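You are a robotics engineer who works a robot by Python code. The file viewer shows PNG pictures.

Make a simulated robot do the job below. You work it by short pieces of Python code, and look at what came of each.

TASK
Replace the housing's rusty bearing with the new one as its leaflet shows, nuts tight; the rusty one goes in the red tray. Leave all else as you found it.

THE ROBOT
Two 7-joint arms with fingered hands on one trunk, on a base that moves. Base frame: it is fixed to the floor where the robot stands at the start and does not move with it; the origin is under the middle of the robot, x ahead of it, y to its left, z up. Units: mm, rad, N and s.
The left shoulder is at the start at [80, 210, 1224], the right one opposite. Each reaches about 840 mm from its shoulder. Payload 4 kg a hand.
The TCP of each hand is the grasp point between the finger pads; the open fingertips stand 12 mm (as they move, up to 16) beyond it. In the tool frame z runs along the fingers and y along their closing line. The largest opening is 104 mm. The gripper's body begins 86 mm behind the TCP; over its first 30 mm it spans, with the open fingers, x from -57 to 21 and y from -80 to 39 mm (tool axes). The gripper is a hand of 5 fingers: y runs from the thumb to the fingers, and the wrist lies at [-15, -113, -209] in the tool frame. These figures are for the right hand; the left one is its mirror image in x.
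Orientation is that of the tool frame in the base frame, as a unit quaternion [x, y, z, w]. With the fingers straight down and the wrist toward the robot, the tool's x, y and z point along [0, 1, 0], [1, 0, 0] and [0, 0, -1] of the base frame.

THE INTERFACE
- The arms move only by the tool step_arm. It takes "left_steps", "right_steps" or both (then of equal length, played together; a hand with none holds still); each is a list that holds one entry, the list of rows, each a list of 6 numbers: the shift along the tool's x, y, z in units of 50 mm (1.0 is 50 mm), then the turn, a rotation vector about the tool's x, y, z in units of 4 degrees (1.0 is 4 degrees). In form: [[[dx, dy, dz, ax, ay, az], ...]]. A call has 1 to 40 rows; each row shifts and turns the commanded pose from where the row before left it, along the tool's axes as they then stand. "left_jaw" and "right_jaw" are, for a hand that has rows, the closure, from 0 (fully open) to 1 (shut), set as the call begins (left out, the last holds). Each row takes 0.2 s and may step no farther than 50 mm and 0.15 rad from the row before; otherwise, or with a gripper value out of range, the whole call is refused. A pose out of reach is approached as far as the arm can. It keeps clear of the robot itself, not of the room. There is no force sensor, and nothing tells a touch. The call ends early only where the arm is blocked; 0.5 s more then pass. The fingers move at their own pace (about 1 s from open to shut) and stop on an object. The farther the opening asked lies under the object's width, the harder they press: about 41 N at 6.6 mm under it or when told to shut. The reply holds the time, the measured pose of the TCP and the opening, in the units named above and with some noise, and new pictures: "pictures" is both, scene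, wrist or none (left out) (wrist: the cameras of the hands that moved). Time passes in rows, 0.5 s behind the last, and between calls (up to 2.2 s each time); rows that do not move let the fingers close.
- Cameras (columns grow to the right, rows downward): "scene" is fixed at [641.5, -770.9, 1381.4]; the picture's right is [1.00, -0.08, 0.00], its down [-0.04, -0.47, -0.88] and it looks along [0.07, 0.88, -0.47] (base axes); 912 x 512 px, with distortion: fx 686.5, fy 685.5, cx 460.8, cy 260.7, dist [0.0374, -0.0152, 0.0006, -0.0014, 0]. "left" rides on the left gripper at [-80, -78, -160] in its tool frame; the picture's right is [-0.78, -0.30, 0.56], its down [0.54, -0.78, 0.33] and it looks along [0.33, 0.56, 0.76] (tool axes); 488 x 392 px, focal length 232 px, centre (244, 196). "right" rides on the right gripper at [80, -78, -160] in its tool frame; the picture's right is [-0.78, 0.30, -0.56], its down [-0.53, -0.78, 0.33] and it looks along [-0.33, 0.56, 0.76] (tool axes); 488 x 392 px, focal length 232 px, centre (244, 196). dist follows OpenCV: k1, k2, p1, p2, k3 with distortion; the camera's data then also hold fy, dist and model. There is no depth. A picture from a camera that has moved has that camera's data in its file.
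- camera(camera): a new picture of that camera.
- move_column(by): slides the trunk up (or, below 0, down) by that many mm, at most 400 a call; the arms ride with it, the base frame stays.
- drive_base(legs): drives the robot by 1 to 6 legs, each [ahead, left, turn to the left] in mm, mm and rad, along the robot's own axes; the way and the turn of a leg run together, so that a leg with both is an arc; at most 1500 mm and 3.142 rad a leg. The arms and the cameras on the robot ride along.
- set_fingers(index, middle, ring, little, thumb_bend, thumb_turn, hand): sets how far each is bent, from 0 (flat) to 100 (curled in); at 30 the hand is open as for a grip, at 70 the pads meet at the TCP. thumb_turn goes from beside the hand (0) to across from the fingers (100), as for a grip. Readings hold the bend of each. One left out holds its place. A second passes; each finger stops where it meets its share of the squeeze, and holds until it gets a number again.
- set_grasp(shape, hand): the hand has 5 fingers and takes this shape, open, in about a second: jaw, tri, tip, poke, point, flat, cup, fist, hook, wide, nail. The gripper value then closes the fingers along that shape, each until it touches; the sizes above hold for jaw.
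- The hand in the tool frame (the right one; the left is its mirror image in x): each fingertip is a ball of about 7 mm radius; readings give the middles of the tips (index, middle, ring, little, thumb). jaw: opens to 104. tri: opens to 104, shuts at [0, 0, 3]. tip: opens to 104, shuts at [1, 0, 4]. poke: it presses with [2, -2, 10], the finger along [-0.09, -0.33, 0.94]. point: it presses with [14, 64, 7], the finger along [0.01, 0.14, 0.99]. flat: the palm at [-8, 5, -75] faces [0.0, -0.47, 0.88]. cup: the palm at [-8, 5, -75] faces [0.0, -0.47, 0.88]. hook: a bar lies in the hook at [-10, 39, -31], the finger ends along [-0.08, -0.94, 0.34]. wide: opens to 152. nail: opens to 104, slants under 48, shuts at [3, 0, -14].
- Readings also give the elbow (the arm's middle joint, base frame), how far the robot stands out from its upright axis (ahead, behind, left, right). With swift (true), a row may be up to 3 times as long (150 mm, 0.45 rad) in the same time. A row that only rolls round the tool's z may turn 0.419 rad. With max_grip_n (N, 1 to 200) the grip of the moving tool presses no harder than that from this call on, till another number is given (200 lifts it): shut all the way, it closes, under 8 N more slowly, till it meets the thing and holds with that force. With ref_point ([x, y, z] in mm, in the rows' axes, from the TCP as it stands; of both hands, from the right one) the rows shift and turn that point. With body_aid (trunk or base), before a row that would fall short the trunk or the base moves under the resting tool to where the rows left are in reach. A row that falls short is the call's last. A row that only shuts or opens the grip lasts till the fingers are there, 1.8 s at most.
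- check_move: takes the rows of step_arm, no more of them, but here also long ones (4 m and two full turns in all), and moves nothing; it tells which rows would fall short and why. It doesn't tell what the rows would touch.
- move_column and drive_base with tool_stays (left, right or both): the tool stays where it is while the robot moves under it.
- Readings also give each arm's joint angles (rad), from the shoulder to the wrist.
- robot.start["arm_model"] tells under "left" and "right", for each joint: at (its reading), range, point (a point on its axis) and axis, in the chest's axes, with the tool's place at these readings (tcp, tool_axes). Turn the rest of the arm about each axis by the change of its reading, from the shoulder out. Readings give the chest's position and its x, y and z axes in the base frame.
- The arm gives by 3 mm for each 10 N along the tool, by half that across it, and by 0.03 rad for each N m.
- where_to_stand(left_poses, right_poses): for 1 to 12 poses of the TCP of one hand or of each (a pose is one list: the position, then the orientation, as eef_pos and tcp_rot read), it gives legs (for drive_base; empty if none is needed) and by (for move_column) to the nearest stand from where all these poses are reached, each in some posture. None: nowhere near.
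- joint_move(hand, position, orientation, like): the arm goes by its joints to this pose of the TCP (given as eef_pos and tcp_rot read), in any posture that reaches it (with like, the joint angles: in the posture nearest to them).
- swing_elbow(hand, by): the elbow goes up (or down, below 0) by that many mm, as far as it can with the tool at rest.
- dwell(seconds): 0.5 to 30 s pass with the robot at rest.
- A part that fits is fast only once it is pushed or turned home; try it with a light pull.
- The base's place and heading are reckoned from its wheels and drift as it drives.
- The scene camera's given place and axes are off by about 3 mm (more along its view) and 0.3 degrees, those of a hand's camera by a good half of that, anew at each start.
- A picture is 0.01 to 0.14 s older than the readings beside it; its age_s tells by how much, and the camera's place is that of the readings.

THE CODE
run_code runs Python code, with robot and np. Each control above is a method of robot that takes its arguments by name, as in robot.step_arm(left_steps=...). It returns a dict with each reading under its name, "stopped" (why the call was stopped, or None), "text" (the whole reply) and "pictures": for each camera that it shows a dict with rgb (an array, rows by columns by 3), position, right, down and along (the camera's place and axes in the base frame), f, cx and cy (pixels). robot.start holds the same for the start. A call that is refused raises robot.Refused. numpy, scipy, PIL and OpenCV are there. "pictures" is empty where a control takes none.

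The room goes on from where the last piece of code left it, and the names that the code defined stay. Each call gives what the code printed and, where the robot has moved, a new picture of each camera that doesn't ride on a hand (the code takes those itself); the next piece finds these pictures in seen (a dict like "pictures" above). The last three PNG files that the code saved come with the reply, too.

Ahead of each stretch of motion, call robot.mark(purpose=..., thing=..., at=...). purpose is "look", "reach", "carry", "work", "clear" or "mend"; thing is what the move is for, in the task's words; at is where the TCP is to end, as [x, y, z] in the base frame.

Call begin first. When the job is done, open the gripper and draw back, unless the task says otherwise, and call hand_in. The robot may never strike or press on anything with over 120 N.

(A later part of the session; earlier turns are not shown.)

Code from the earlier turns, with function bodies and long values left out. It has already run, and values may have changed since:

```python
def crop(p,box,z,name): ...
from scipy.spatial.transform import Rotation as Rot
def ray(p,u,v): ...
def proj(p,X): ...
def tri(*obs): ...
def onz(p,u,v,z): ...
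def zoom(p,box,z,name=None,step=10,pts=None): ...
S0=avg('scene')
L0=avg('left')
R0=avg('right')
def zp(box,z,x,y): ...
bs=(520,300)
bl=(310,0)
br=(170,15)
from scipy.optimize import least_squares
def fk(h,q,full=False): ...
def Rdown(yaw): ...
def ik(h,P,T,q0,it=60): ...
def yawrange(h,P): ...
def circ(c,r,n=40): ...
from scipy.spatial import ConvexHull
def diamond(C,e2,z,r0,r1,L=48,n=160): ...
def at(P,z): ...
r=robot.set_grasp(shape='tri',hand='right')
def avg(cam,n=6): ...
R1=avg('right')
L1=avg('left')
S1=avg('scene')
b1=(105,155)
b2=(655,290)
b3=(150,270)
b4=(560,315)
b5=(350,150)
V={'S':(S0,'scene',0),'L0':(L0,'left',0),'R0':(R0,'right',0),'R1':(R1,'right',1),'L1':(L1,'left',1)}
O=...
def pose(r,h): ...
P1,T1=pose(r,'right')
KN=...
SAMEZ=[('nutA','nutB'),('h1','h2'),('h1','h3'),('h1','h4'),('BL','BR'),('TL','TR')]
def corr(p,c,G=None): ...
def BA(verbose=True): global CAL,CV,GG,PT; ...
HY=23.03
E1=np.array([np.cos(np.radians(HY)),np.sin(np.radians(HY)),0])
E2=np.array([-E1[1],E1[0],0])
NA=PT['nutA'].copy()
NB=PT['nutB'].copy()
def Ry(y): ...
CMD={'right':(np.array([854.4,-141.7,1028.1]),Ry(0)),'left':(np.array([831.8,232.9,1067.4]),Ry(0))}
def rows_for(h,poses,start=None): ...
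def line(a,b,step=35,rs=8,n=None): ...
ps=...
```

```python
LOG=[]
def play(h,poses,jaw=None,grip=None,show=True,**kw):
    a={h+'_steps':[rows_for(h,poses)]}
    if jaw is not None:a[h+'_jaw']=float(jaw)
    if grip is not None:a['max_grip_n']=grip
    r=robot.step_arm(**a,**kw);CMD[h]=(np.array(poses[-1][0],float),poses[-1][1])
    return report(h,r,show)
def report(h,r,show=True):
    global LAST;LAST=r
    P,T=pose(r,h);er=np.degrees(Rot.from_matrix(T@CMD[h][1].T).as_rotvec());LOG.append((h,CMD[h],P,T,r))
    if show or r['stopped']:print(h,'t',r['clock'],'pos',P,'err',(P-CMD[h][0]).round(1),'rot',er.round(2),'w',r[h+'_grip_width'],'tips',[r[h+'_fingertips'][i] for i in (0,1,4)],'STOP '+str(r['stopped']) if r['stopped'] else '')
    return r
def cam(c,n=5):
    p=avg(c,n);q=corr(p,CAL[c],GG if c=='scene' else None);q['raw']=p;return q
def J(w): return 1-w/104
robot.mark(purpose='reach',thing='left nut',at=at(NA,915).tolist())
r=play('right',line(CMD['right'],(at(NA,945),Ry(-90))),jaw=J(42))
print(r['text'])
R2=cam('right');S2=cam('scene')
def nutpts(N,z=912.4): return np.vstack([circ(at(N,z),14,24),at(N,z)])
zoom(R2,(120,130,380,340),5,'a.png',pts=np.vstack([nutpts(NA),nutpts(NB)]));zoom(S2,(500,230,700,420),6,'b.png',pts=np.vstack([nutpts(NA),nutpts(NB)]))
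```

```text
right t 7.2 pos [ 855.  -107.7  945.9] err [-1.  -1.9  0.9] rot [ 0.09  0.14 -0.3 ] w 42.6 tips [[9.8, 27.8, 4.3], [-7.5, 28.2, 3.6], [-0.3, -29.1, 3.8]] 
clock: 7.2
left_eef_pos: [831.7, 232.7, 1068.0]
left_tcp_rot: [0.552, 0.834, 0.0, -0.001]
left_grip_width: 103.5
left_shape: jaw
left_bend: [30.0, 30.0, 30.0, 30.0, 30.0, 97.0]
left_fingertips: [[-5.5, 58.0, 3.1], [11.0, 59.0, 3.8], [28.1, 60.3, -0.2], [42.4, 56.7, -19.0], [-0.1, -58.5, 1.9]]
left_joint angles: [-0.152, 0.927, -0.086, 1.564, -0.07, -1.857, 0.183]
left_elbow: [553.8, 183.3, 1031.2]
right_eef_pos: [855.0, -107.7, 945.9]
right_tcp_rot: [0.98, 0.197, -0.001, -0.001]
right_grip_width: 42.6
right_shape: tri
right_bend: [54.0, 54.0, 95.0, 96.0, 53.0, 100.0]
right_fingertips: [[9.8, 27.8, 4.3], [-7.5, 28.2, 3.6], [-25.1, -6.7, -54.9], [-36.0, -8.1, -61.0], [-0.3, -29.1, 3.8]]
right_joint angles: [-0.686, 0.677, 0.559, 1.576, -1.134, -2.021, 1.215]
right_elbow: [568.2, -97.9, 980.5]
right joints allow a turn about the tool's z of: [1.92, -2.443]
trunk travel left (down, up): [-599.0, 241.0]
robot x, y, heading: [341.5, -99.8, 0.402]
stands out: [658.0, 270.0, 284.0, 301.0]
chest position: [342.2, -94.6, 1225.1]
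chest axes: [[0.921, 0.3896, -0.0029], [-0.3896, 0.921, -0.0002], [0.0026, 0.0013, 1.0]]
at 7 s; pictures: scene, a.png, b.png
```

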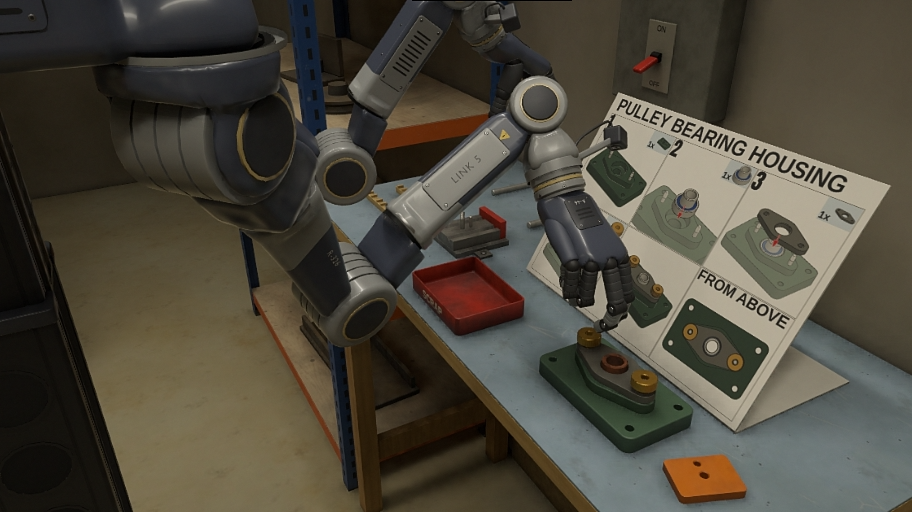

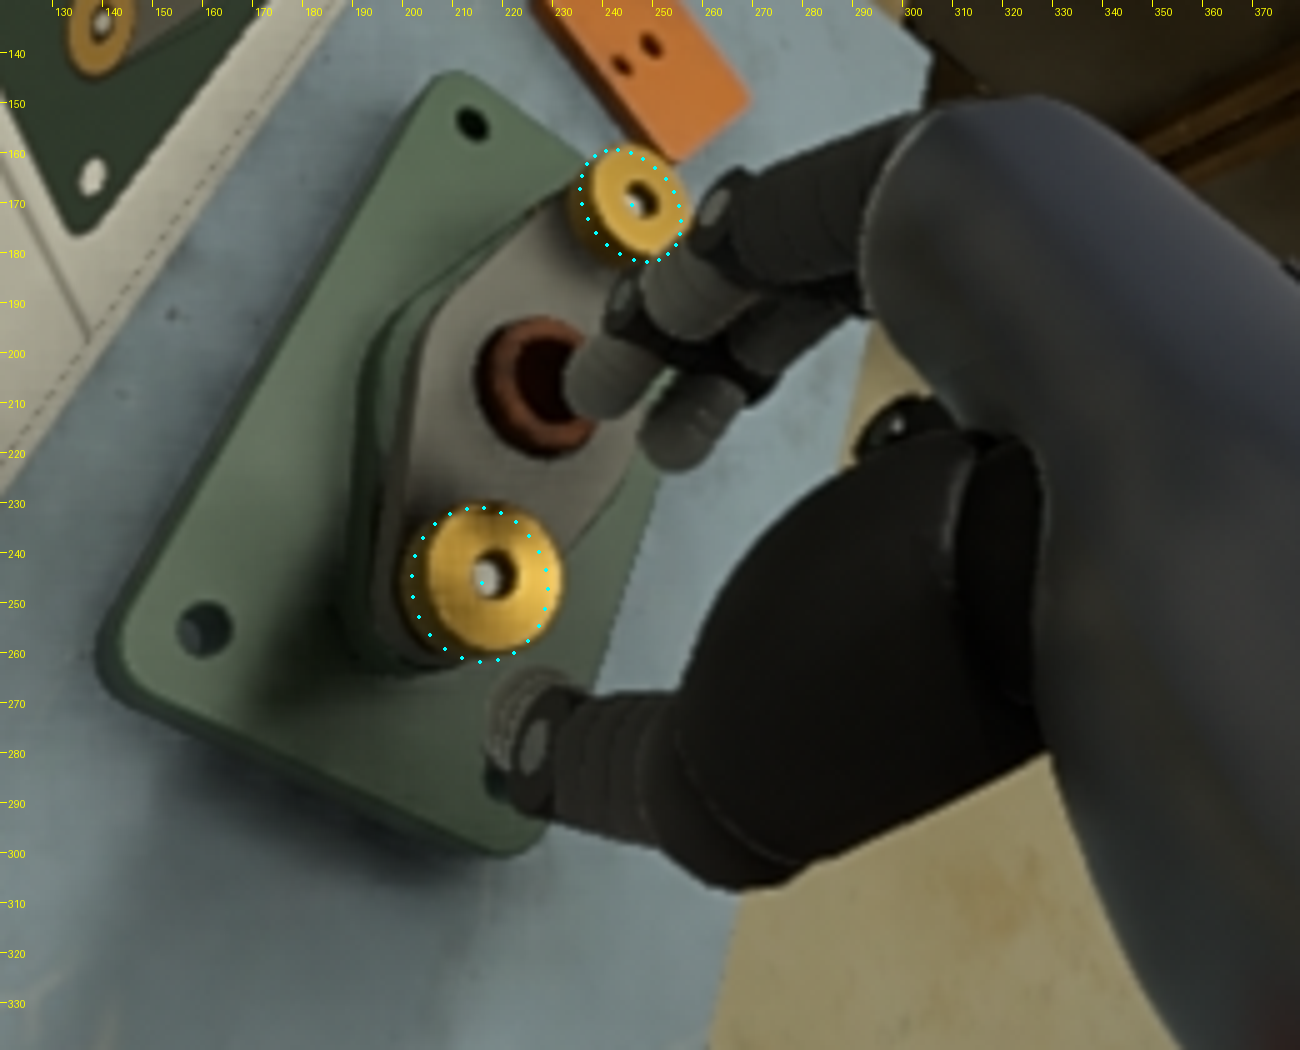

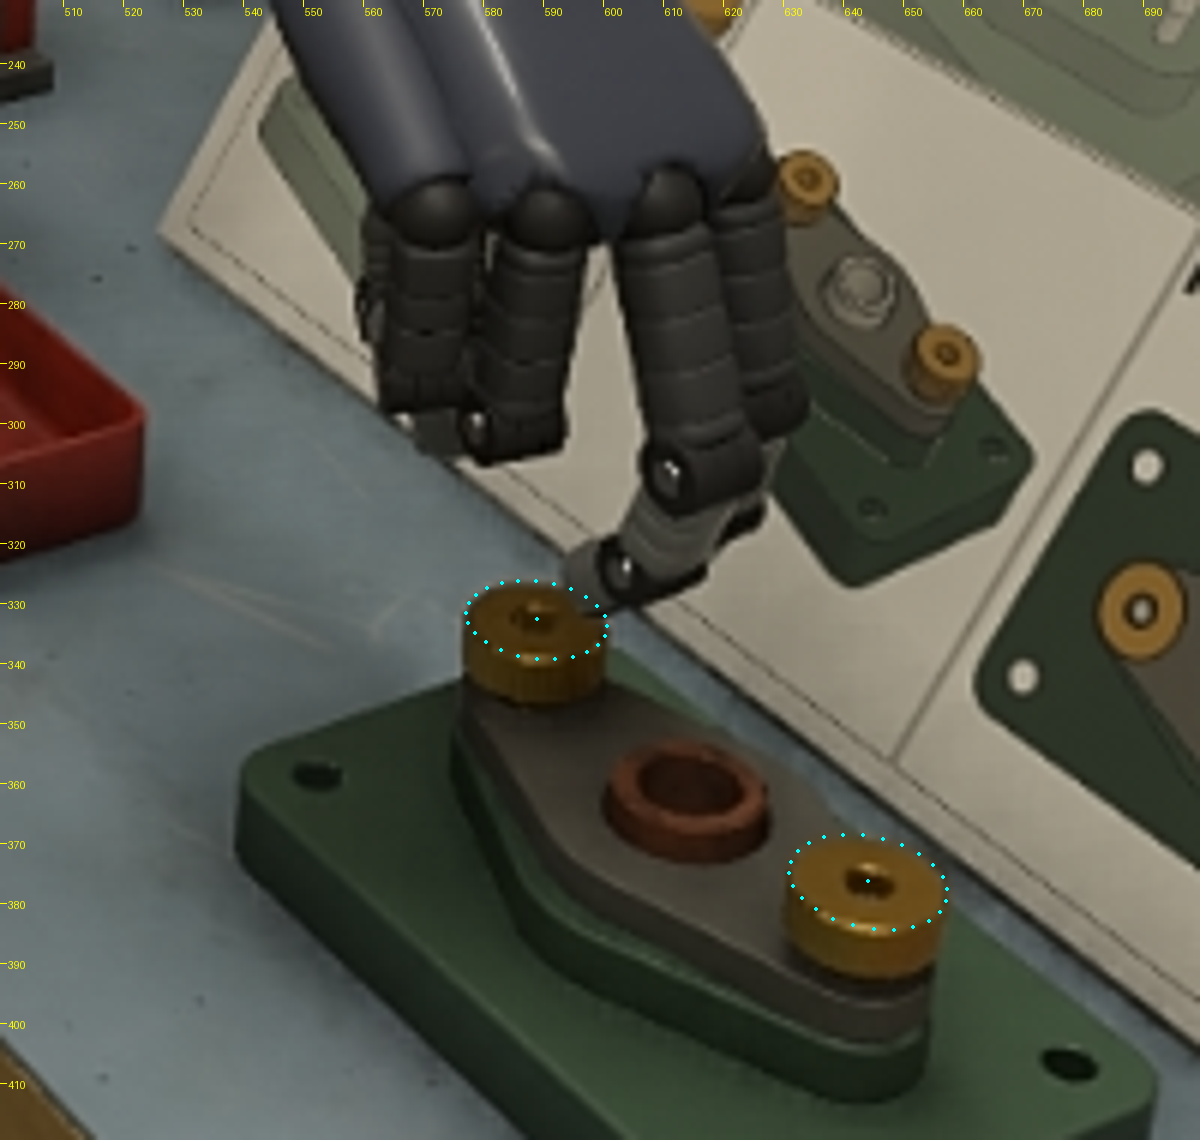

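```python
b=(120,130)
V['R2']=(R2['raw'],'right',1)
O['R2']=dict(nutA=zp(b,5,496,574),nutB=zp(b,5,641,200),h3=zp(b,5,204,629),h4=zp(b,5,472,124),d4=zp(b,5,93,177),dn2=zp(b,5,101,24))
P2,T2=pose(r,'right')
KN+=[('R2',P2+T2@np.array(r['right_fingertips'][0]),zp(b,5,603,376),1.2),('R2',P2+T2@np.array(r['right_fingertips'][1]),zp(b,5,678,432),1.2),('S',P2+T2@np.array(r['right_fingertips'][1]),zp((500,230),6,603,577),1.0)]
BA()
print(P2,PT['nutA']-P2)
print(CV['R2']['position']-cam('right',1)['position'])
```

```text
rms 15.544605295046985 G [ 4.0952 -3.8594 -0.0153]
{'scene': array([-0.4383, -1.7834,  1.6881, -0.0002,  0.0006,  0.0038]), 'left': array([-1.4203,  0.4675,  1.9977,  0.0006, -0.0003, -0.0026]), 'right': array([-0.2322,  1.1996,  1.8294, -0.0014, -0.0053,  0.0016])}
BL [830.6 162.1 854.1]; BR [ 992.2 -228.7  854. ]; TL [ 969.3  220.1 1116.5]; TR [1130.4 -170.3 1116.5]; brg [ 874.8 -150.4  902. ]; d1 [984.5 -93.3 931.7]; d2 [ 961.2 -102.8  888.3]; d3 [1023.3 -186.1  931.5]; d4 [1001.4 -193.5  885.3]; dc [ 992.2 -144.6  909.8]; dn1 [ 978.8 -112.8  910.1]; dn2 [1020.5 -153.8  885.9]; h1 [814.9 -99.3 871.2]; h2 [ 870.3 -228.5  871.1]; h3 [880.2 -71.9 871.1]; h4 [ 935.  -201.6  871.2]; new [769.4 530.3 881.1]; nutA [ 855.9 -106.1  911.6]; nutB [ 893.6 -194.7  911.6]; pin [740.  273.6 907.4]; screw [769.9 222.4 855.7]; [array([ 0.2, -0.3]), array([ 0.1, -0.6]), array([-1.7, -1.7]), array([-1.7, -0.1]), array([-2.2,  0.2]), array([-1.5, -1.9]), array([ 0.8, -0.1])]
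[ 855.  -107.7  945.9] [  0.88028203   1.56587695 -34.2748701 ]
[0.20719565 0.97143596 0.03342485]
at 7 s; pictures: none, as the robot has not moved
```

```python
O['R2']['d2']=O['R2'].pop('d4');O['R2']['dn1']=O['R2'].pop('dn2')
BA()
print(P2,PT['nutA']-P2)
print(CV['R2']['position']-cam('right',1)['position'])
```

```text
rms 0.4894588287017749 G [ 3.7961 -2.2049 -0.0179]
{'scene': array([ 0.2831, -0.1059,  1.9108,  0.001 , -0.    , -0.    ]), 'left': array([-0.9696,  0.2509,  1.6696,  0.0012, -0.0008, -0.0032]), 'right': array([-1.4097,  0.2716,  1.5212, -0.0035, -0.0005,  0.0002])}
BL [830.8 161.6 855.2]; BR [ 992.1 -229.   855.1]; TL [ 968.2  219.  1117.5]; TR [1129.5 -170.4 1117.5]; brg [ 874.7 -150.8  902.6]; d1 [984.  -94.  932.9]; d2 [ 960.7 -103.6  889.4]; d3 [1022.6 -186.8  932.8]; d4 [ 999.3 -196.6  889.1]; dc [ 991.8 -145.2  910.9]; dn1 [ 978.3 -113.3  911.1]; dn2 [1004.9 -177.2  911.2]; h1 [815.1 -99.7 871.8]; h2 [ 870.3 -228.9  871.7]; h3 [879.9 -72.2 871.7]; h4 [ 935.1 -201.5  871.8]; new [769.6 529.4 881.8]; nutA [ 855.9 -106.4  912. ]; nutB [ 893.8 -195.   912. ]; pin [740.3 273.1 907.6]; screw [770.2 221.8 856.2]; [array([ 0.5, -0.4]), array([ 0.4, -0.3]), array([-1.1, -1.6]), array([-1.7,  0. ]), array([-1.8,  0.7]), array([-1.3, -1.2]), array([0.8, 0.1])]
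[ 855.  -107.7  945.9] [  0.89994483   1.32528337 -33.89151114]
[ 0.45278067  0.92886709 -0.38577134]
at 7 s; pictures: none, as the robot has not moved
```

```python
NA=PT['nutA'].copy();NB=PT['nutB'].copy();HC=(NA+NB)/2
g=at(NA,911)
r=play('right',line(CMD['right'],(g,Ry(-90)),step=12),jaw=J(39))
robot.mark(purpose='work',thing='left nut',at=g.tolist())
r=play('right',[CMD['right']],jaw=1.0)
R3=cam('right')
r=play('right',line(CMD['right'],(g,Ry(-72)),rs=6))
R4=cam('right');S4=cam('scene')
def hpts(): return np.vstack([nutpts(NA,912),nutpts(NB,912)]+[PT[k] for k in ('h1','h2','h3','h4')])
zoom(R3,(120,130,380,340),5,'a.png',pts=hpts());zoom(R4,(120,130,380,340),5,'b.png',pts=hpts());zoom(S4,(520,270,720,460),6,'c.png',pts=hpts())
```

```text
right t 8.1 pos [ 854.  -107.6  911.7] err [-1.9 -1.2  0.7] rot [-0.05  0.22 -0.19] w 39.6 tips [[8.8, 27.0, 4.2], [-7.7, 26.0, 3.9], [-0.2, -27.3, 1.8]] 
right t 9.8 pos [ 852.  -106.7  911.1] err [-3.9 -0.3  0.1] rot [ 0.04  0.36 -0.3 ] w 17.9 tips [[9.6, 17.6, 4.6], [-12.9, 7.4, 0.0], [-1.4, -15.7, 2.2]] 
right t 10.9 pos [ 857.  -114.5  910.8] err [ 1.1 -8.1 -0.2] rot [-0.21 -0.08 -1.04] w 2.4 tips [[7.7, 2.2, 0.8], [-9.6, 6.4, 2.1], [-4.3, 2.8, -2.8]]
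at 11 s; pictures: scene, a.png, b.png, c.png
```

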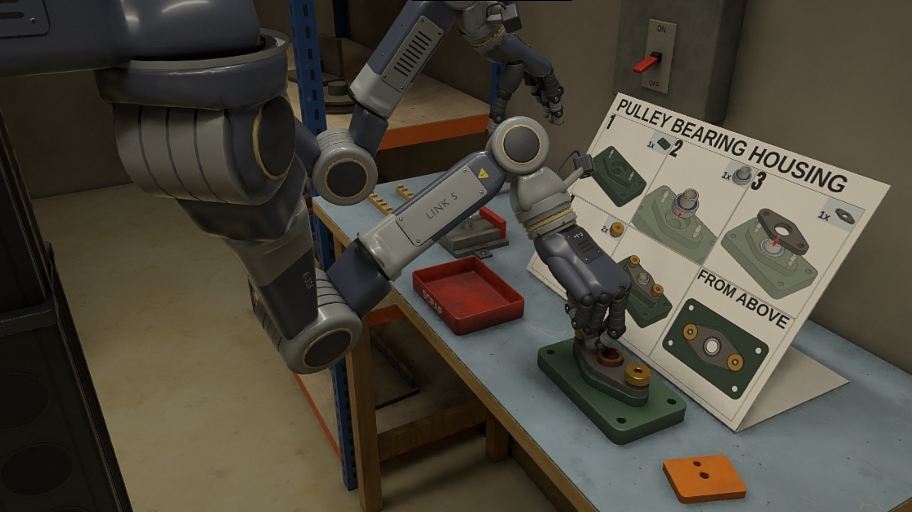

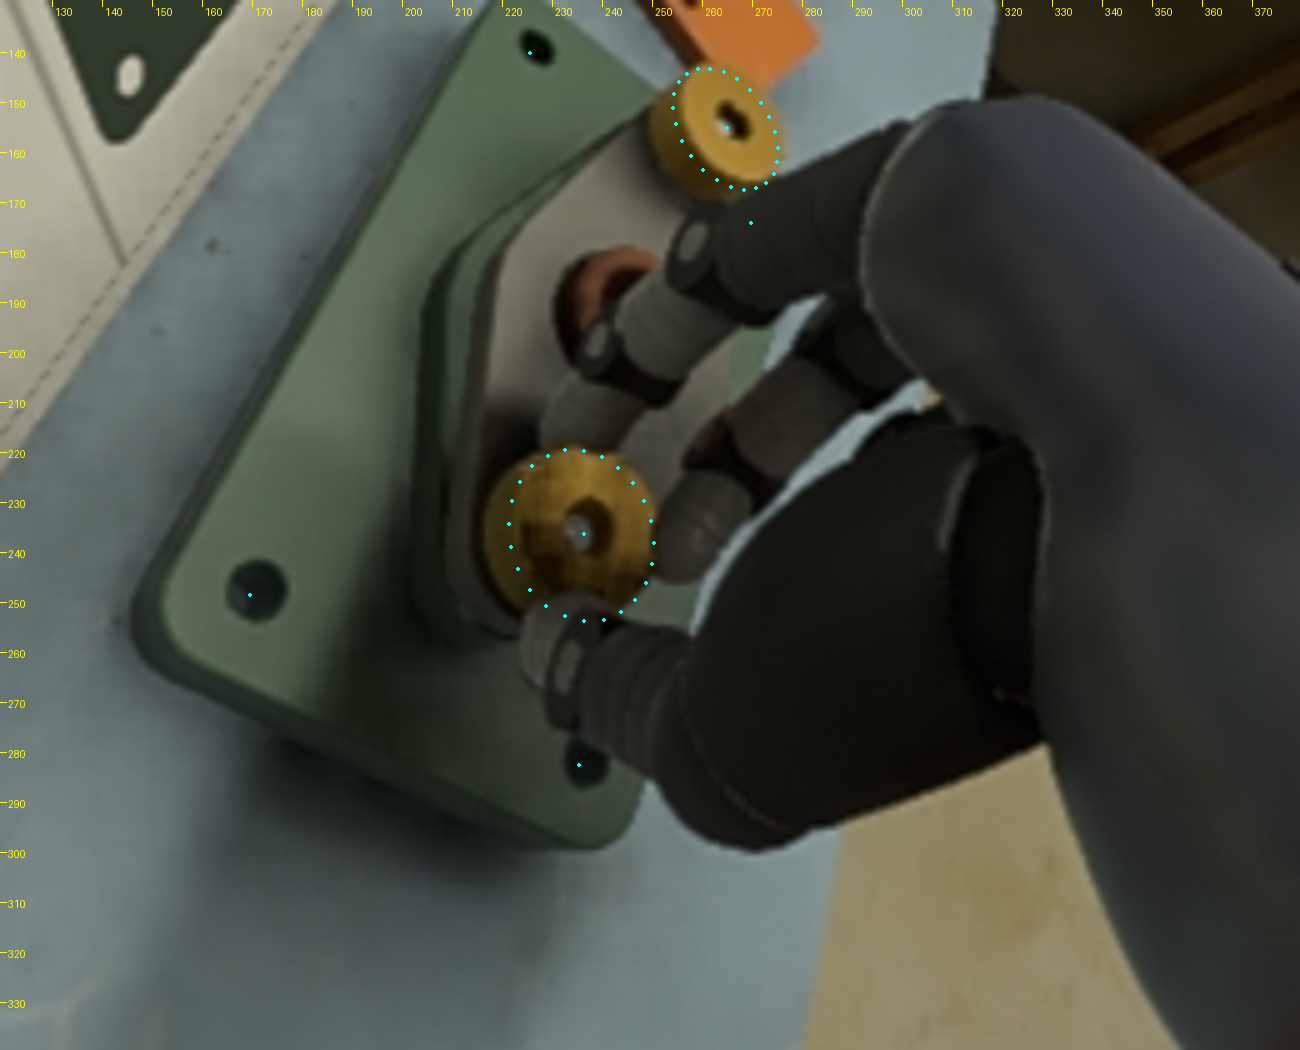

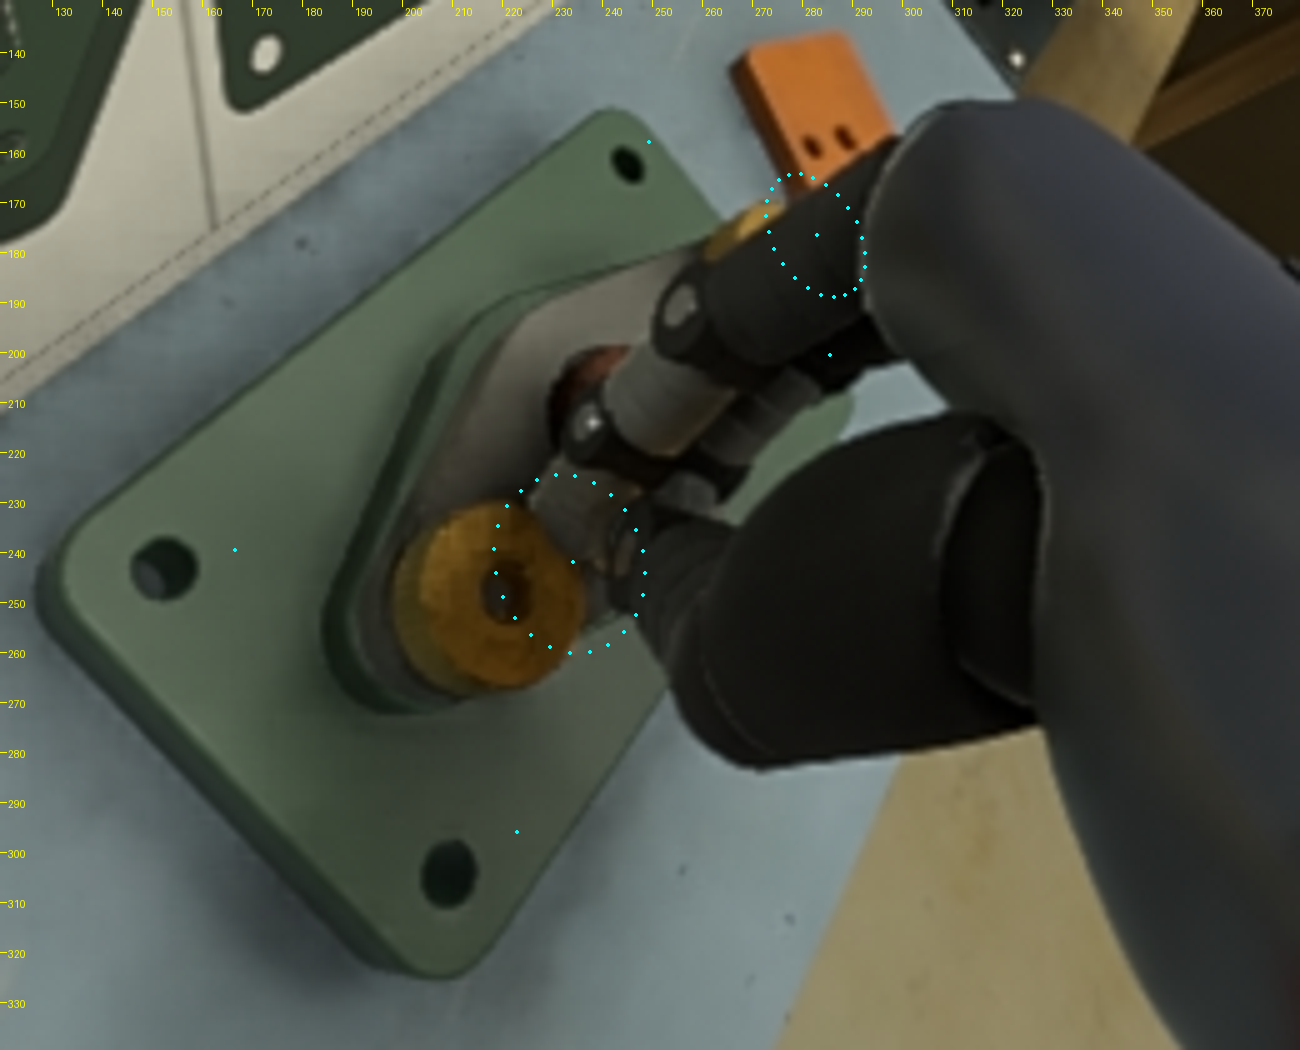

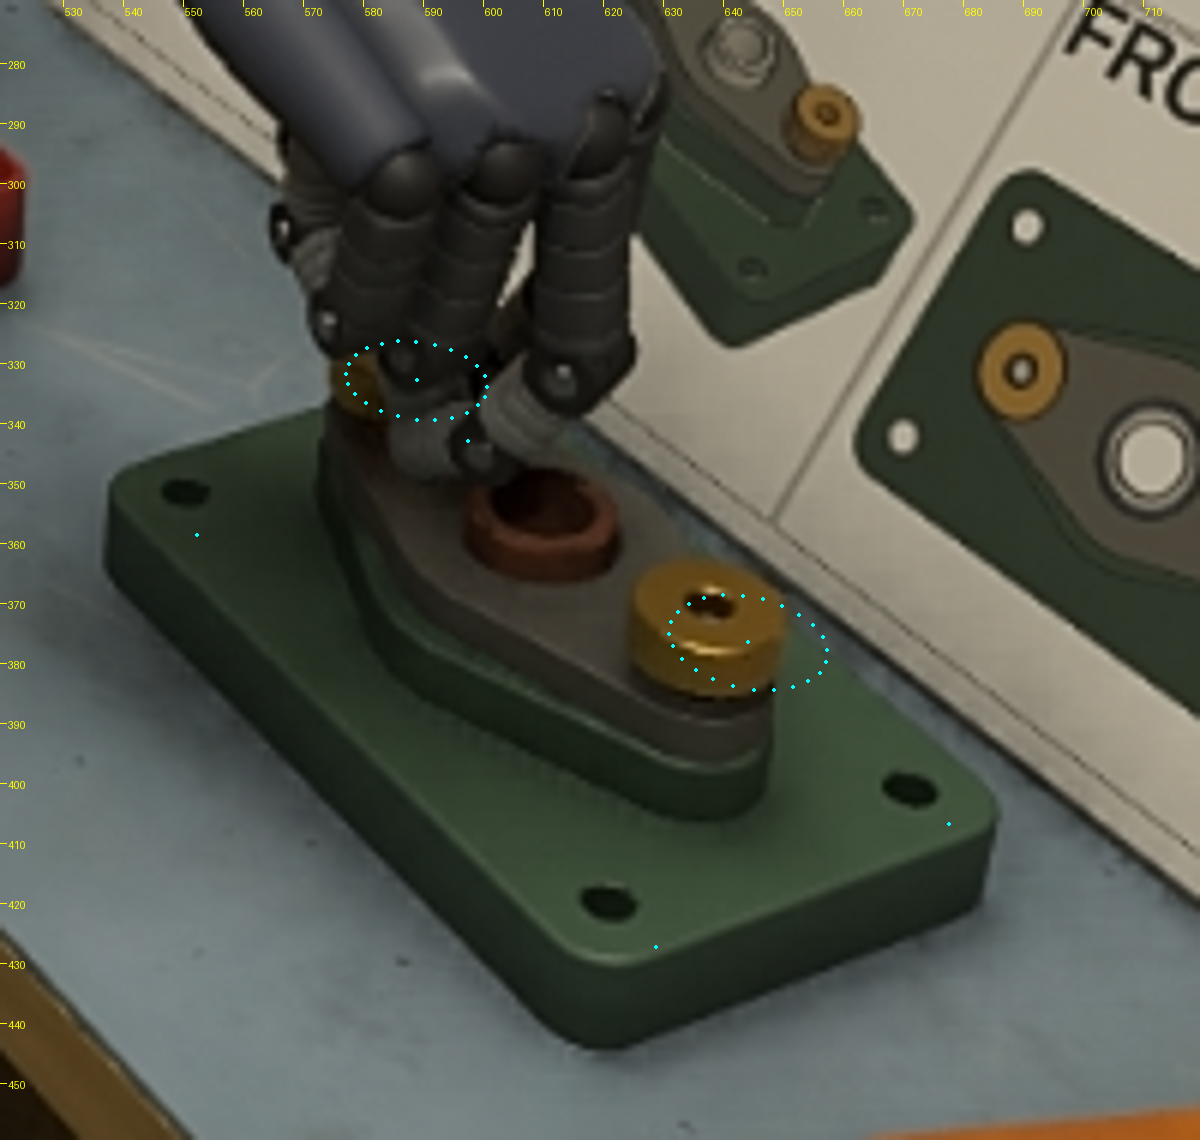

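```python
# housing model (u along E1, v along E2, z)
HM={k:np.array([(PT[k]-HC)@E1,(PT[k]-HC)@E2,PT[k][2]]) for k in ('nutA','nutB','h1','h2','h3','h4','brg')};print({k:v.round(1) for k,v in HM.items()})
def hw(H,m):
    m=np.atleast_2d(m);c,s=np.cos(np.radians(H[2])),np.sin(np.radians(H[2]))
    return np.squeeze(np.stack([H[0]+c*m[:,0]-s*m[:,1],H[1]+s*m[:,0]+c*m[:,1],m[:,2]],1))
H0=np.array([HC[0],HC[1],HY])
def fitH(p,obs):
    s=least_squares(lambda H:np.concatenate([proj(p,hw(H,HM[k]))[0]-uv for k,uv in obs.items()]),H0);return s.x.round(2),np.abs(s.fun).max().round(2)
bb=(520,270)
print(fitH(S4,dict(h1=zp(bb,6,185,492),h2=zp(bb,6,609,903),h4=zp(bb,6,909,789),nutB=zp(bb,6,708,604))))
print(fitH(R4,dict(h3=zp(b,5,164,568),h1=zp(b,5,449,873),h4=zp(b,5,628,164),nutA=zp(b,5,506,594))))
print(fitH(R3,dict(h3=zp(b,5,257,590),h1=zp(b,5,586,763),h4=zp(b,5,537,47),nutA=zp(b,5,587,529),nutB=zp(b,5,734,123))),H0)
for R_,rr,uv in ((R3,LOG[-2][4],zp(b,5,587,529)),(R4,LOG[-1][4],zp(b,5,506,594))):
    P,T=pose(rr,'right');print('nut in tool',(T.T@(onz(R_,*uv,912)-P)).round(1))
print(LOG[-2][4]['text'][-900:]);print(LOG[-1][4]['text'][-900:])
zoom(S4,(560,290,640,370),14,'a.png')
```

```text
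{'nutA': array([ -0.1,  48.2, 912. ]), 'nutB': array([  0.1, -48.2, 912. ]), 'h1': array([-35.1,  70.3, 871.8]), 'h2': array([-34.8, -70.2, 871.7]), 'h3': array([ 35.4,  70.2, 871.7]), 'h4': array([ 35.6, -70.3, 871.8]), 'brg': array([ -0.2,  -0. , 902.6])}
(array([ 873.23, -138.28,   20.66]), np.float64(0.32))
(array([ 873.02, -138.59,   20.5 ]), np.float64(0.45))
(array([ 874.69, -152.2 ,   22.96]), np.float64(0.87)) [ 874.82947074 -150.66470544   23.03      ]
nut in tool [ 3.5  2.2 -0.9]
nut in tool [ 13.1 -17.   -1.3]
 3.8], [28.1, 60.3, -0.2], [42.4, 56.7, -19.0], [-0.1, -58.5, 1.9]]
left_joint angles: [-0.152, 0.929, -0.086, 1.564, -0.07, -1.857, 0.183]
left_elbow: [553.8, 183.3, 1031.2]
right_eef_pos: [852.0, -106.7, 911.1]
right_tcp_rot: [0.98, 0.197, -0.003, -0.001]
right_grip_width: 17.9
right_shape: tri
right_bend: [62.0, 71.0, 98.0, 99.0, 62.0, 100.0]
right_fingertips: [[9.6, 17.6, 4.6], [-12.9, 7.4, 0.0], [-23.9, -7.0, -59.5], [-36.0, -7.9, -66.3], [-1.4, -15.7, 2.2]]
right_joint angles: [-0.777, 0.637, 0.691, 1.546, -1.131, -1.927, 1.278]
right_elbow: [549.1, -101.0, 972.1]
right joints allow a turn about the tool's z of: [1.92, -2.618]
trunk travel left (down, up): [-599.0, 241.0]
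robot x, y, heading: [341.5, -99.7, 0.402]
stands out: [657.0, 270.0, 284.0, 301.0]
chest position: [343.0, -95.0, 1224.3]
chest axes: [[0.9209, 0.3898, -0.0024], [-0.3898, 0.9209, -0.0007], [0.0019, 0.0016, 1.0]]
.0, 59.0, 3.8], [28.1, 60.3, -0.2], [42.4, 56.7, -19.0], [-0.1, -58.5, 1.9]]
left_joint angles: [-0.152, 0.93, -0.086, 1.564, -0.07, -1.859, 0.183]
left_elbow: [553.8, 183.3, 1031.2]
right_eef_pos: [857.0, -114.5, 910.8]
right_tcp_rot: [0.94, 0.342, 0.0, 0.002]
right_grip_width: 2.4
right_shape: tri
right_bend: [72.0, 71.0, 100.0, 100.0, 70.0, 100.0]
right_fingertips: [[7.7, 2.2, 0.8], [-9.6, 6.4, 2.1], [-24.8, -3.8, -65.0], [-37.4, -6.3, -69.6], [-4.3, 2.8, -2.8]]
right_joint angles: [-0.86, 0.552, 0.764, 1.696, -1.052, -1.777, 1.005]
right_elbow: [528.1, -115.2, 960.1]
right joints allow a turn about the tool's z of: [2.269, -2.269]
trunk travel left (down, up): [-599.0, 241.0]
robot x, y, heading: [341.6, -99.8, 0.402]
stands out: [658.0, 270.0, 281.0, 304.0]
chest position: [344.5, -97.3, 1223.3]
chest axes: [[0.921, 0.3896, -0.0028], [-0.3896, 0.921, 0.0021], [0.0034, -0.0008, 1.0]]
at 11 s; pictures: a.png
```

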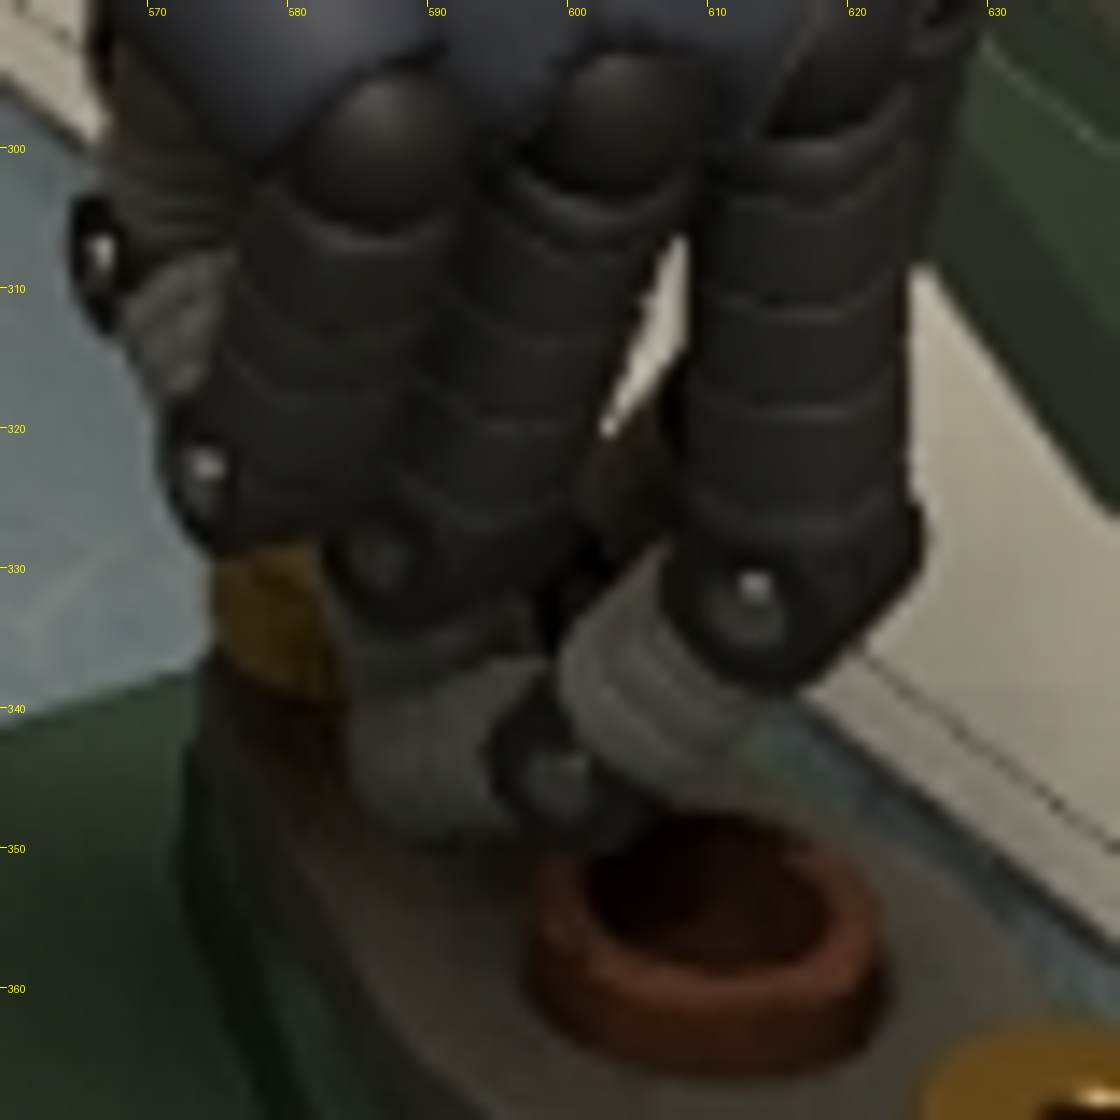

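```python
H=np.array([873.1,-138.4,20.6])
CMD['right']=(CMD['right'][0]+[-1.2,-1.3,.6],CMD['right'][1])
NA=hw(H,HM['nutA']);NB=hw(H,HM['nutB'])
robot.mark(purpose='mend',thing='left nut',at=at(NA,935).tolist())
p0=np.array([856.8,-116.5,912.5])
ps=line(CMD['right'],(p0,Ry(-72)),n=2);ps+=line(ps[-1],(p0+[0,0,20],Ry(-76)),n=2);ps+=line(ps[-1],(at(NA,936),Ry(-90)),n=2)
r=play('right',ps)
r=robot.set_grasp(shape='tip',hand='right');report('right',r);print(r['right_fingertips'])
R5=cam('right');S5=cam('scene')
def hpts(): return np.vstack([circ(hw(H,HM[k]),14,24) for k in ('nutA','nutB')]+[hw(H,HM[k]) for k in ('nutA','nutB','h1','h2','h3','h4')])
zoom(R5,(120,130,380,340),5,'a.png',pts=hpts());zoom(S5,(520,270,720,460),6,'c.png',pts=hpts())
```

```text
right t 12.8 pos [854.  -92.2 938.1] err [-2.1  1.1  2.1] rot [-0.05  0.22  0.04] w 0.0 tips [[4.8, -6.9, -2.1], [-9.0, 5.0, 2.1], [-4.1, 3.2, -2.0]] 
right t 13.7 pos [854.1 -92.2 938.1] err [-2.   1.1  2.1] rot [-0.05  0.22  0.04] w 93.1 tips [[1.3, 56.6, 2.8], [-9.2, -4.6, -43.6], [-2.0, -54.3, 3.1]] 
[[1.3, 56.6, 2.8], [-9.2, -4.6, -43.6], [-24.6, -7.0, -56.3], [-37.3, -7.9, -62.7], [-2.0, -54.3, 3.1]]
at 14 s; pictures: scene, a.png, c.png
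```

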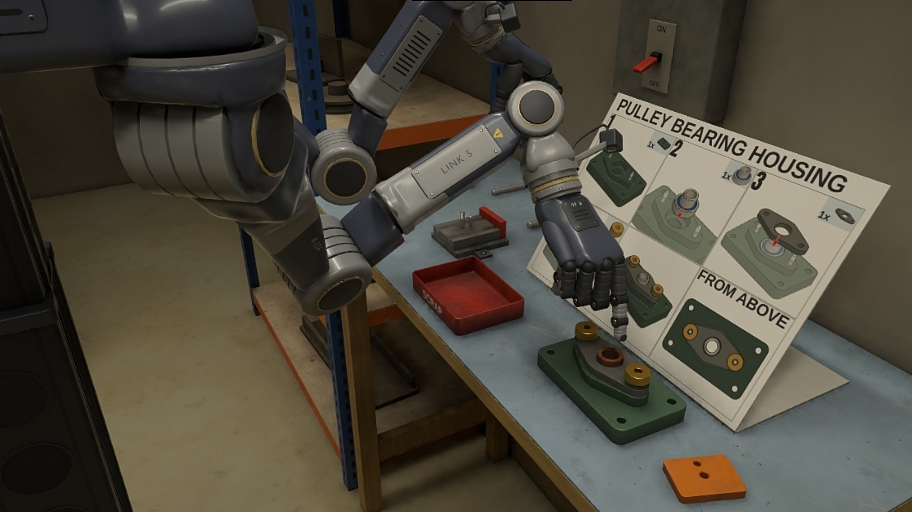

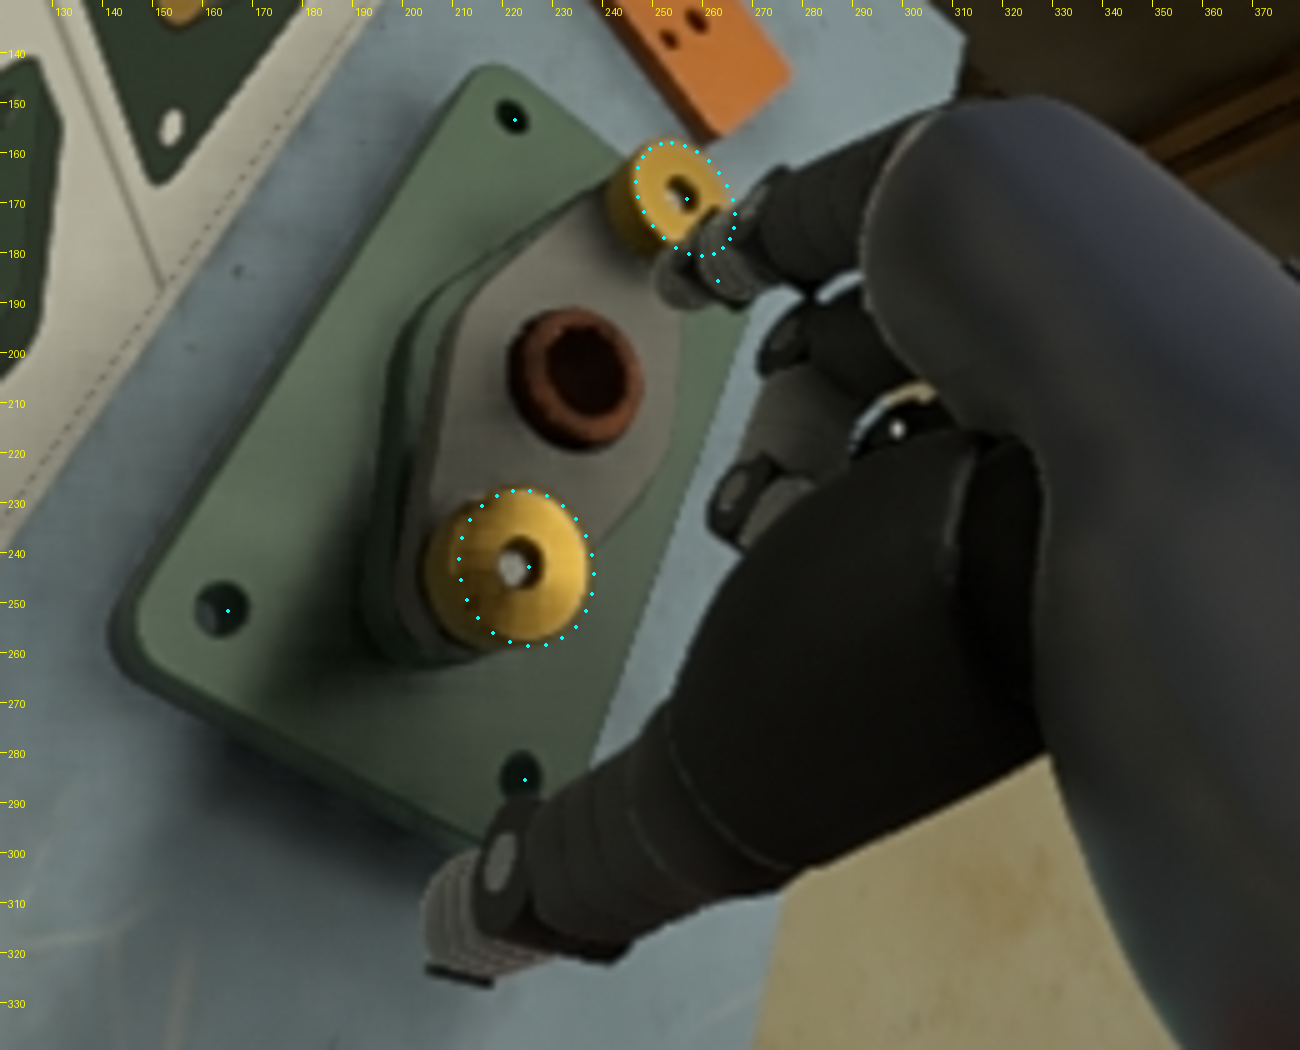

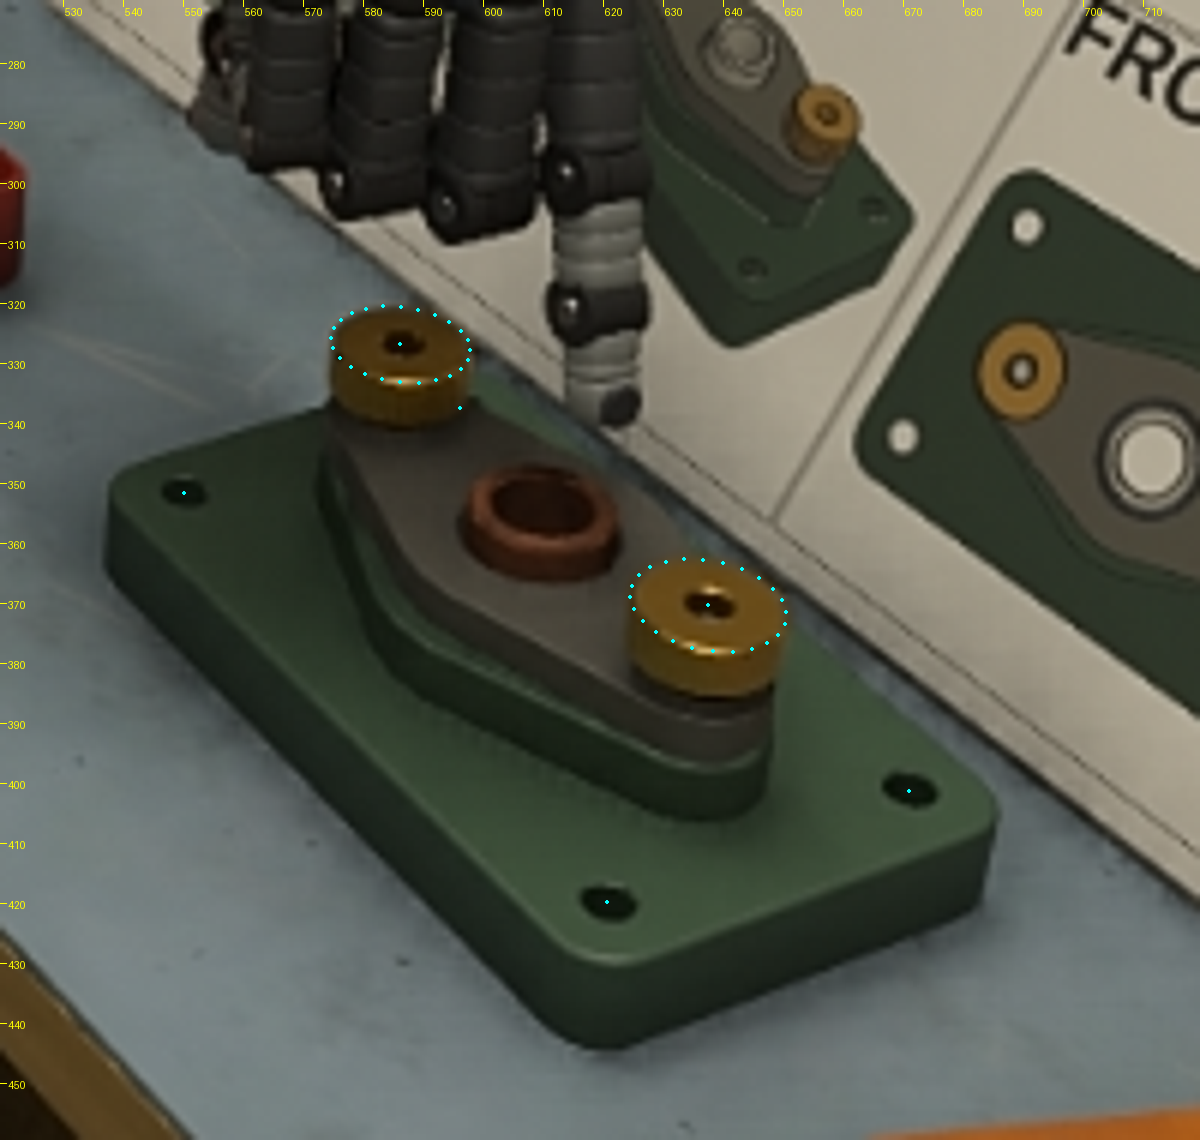

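```python
from scipy.ndimage import map_coordinates, gaussian_filter
def brass(p):
    f=gaussian_filter(p['rgb'].astype(float),(.5,.5,0));return (f[...,0]-f[...,2])/(f.sum(2)+40)
def cylsil(p,c,r,h,n=90):
    P=np.vstack([circ(c,r,n),circ(np.array(c)-[0,0,h],r,n)]);uv=proj(p,P);ix=ConvexHull(uv).vertices
    return P[ix]-np.array(c)
def edgefit(p,img,c,off,free=(0,1),rng=4,thr=.02,it=3,ret=False):
    c=np.array(c,float)
    for k in range(it):
        uv=proj(p,c+off);t=np.roll(uv,-1,0)-np.roll(uv,1,0);nn=np.stack([t[:,1],-t[:,0]],1);nn/=np.linalg.norm(nn,axis=1)[:,None]
        if np.mean(((uv-uv.mean(0))*nn).sum(1))<0:nn=-nn
        s=np.arange(-rng,rng+.01,.1);Q=uv[:,None]+s[None,:,None]*nn[:,None]
        pr=map_coordinates(img,[Q[...,1],Q[...,0]],order=3,mode='nearest');gr=-np.gradient(pr,.1,axis=1);j=gr.argmax(1);w=gr.max(1)
        ok=(w>thr)&(j>0)&(j<len(s)-1);E=Q[np.arange(len(j)),j]
        def f(x):
            d=np.zeros(3);d[list(free)]=x[:-1];return np.r_[(((proj(p,c+d+off)-E)*nn).sum(1)+x[-1])[ok],x[-1]*1.0]
        so=least_squares(f,np.zeros(len(free)+1),loss='cauchy',f_scale=.3);c[list(free)]+=so.x[:-1];rng=max(2,rng-1)
    return c.round(2),int((np.abs(so.fun)<.5).sum()),len(off),round(so.x[-1],2)
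def fitnut(p,c,free=(0,1),rng=4): return edgefit(p,brass(p),c,cylsil(p,c,14,11),free,rng)
print(NA,fitnut(R5,NA),fitnut(S5,NA),fitnut(S5,NA,(2,)),fitnut(S5,NB,(2,)),onz(R5,*zp(b,5,522,562),912))
def intool(h,X):
    P,T=pose(LAST,h);return (T.T@(X-P)).round(1)
n5=fitnut(R5,NA)[0];print(intool('right',n5))
P,T=pose(LAST,'right')
g=at(CMD['right'][0]+(n5-P)*.8,908.3);print(g)
robot.mark(purpose='reach',thing='left nut',at=at(NA,909).tolist())
ps=[(at(g,934),Ry(-90)),(at(g,930),Ry(-90))];ps+=line(ps[-1],(g,Ry(-90)),n=3)
r=play('right',ps,jaw=J(40))
R6=cam('right');n6=fitnut(R6,NA);print(n6,intool('right',n6[0]))
zoom(R6,(170,170,310,300),8,'a.png',pts=n6[0]+cylsil(R6,n6[0],14,11,30))
```

```text
[856.06533796 -93.34724926 912.00848886] (array([857.5 , -92.62, 912.01]), 67, 92, np.float64(1.01)) (array([856.19, -94.8 , 912.01]), 80, 92, np.float64(-0.16)) (array([856.07, -93.35, 911.07]), 73, 92, np.float64(-0.1)) (array([ 890.13, -183.45,  911.59]), 67, 92, np.float64(0.2)) [857.6 -92.8 912. ]
[ 3.1  1.7 26.1]
[858.78533796 -93.68324926 908.3       ]
right t 15.3 pos [858.4 -92.2 909. ] err [-0.4  1.5  0.7] rot [-0.05  0.22  0.04] w 35.3 tips [[2.0, 18.7, 2.7], [-9.0, -2.9, -48.9], [0.5, -22.1, 1.5]] 
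(array([856.82, -93.49, 912.01]), 67, 92, np.float64(0.26)) [-2.   0.6 -3. ]
at 15 s; pictures: scene, a.png
```

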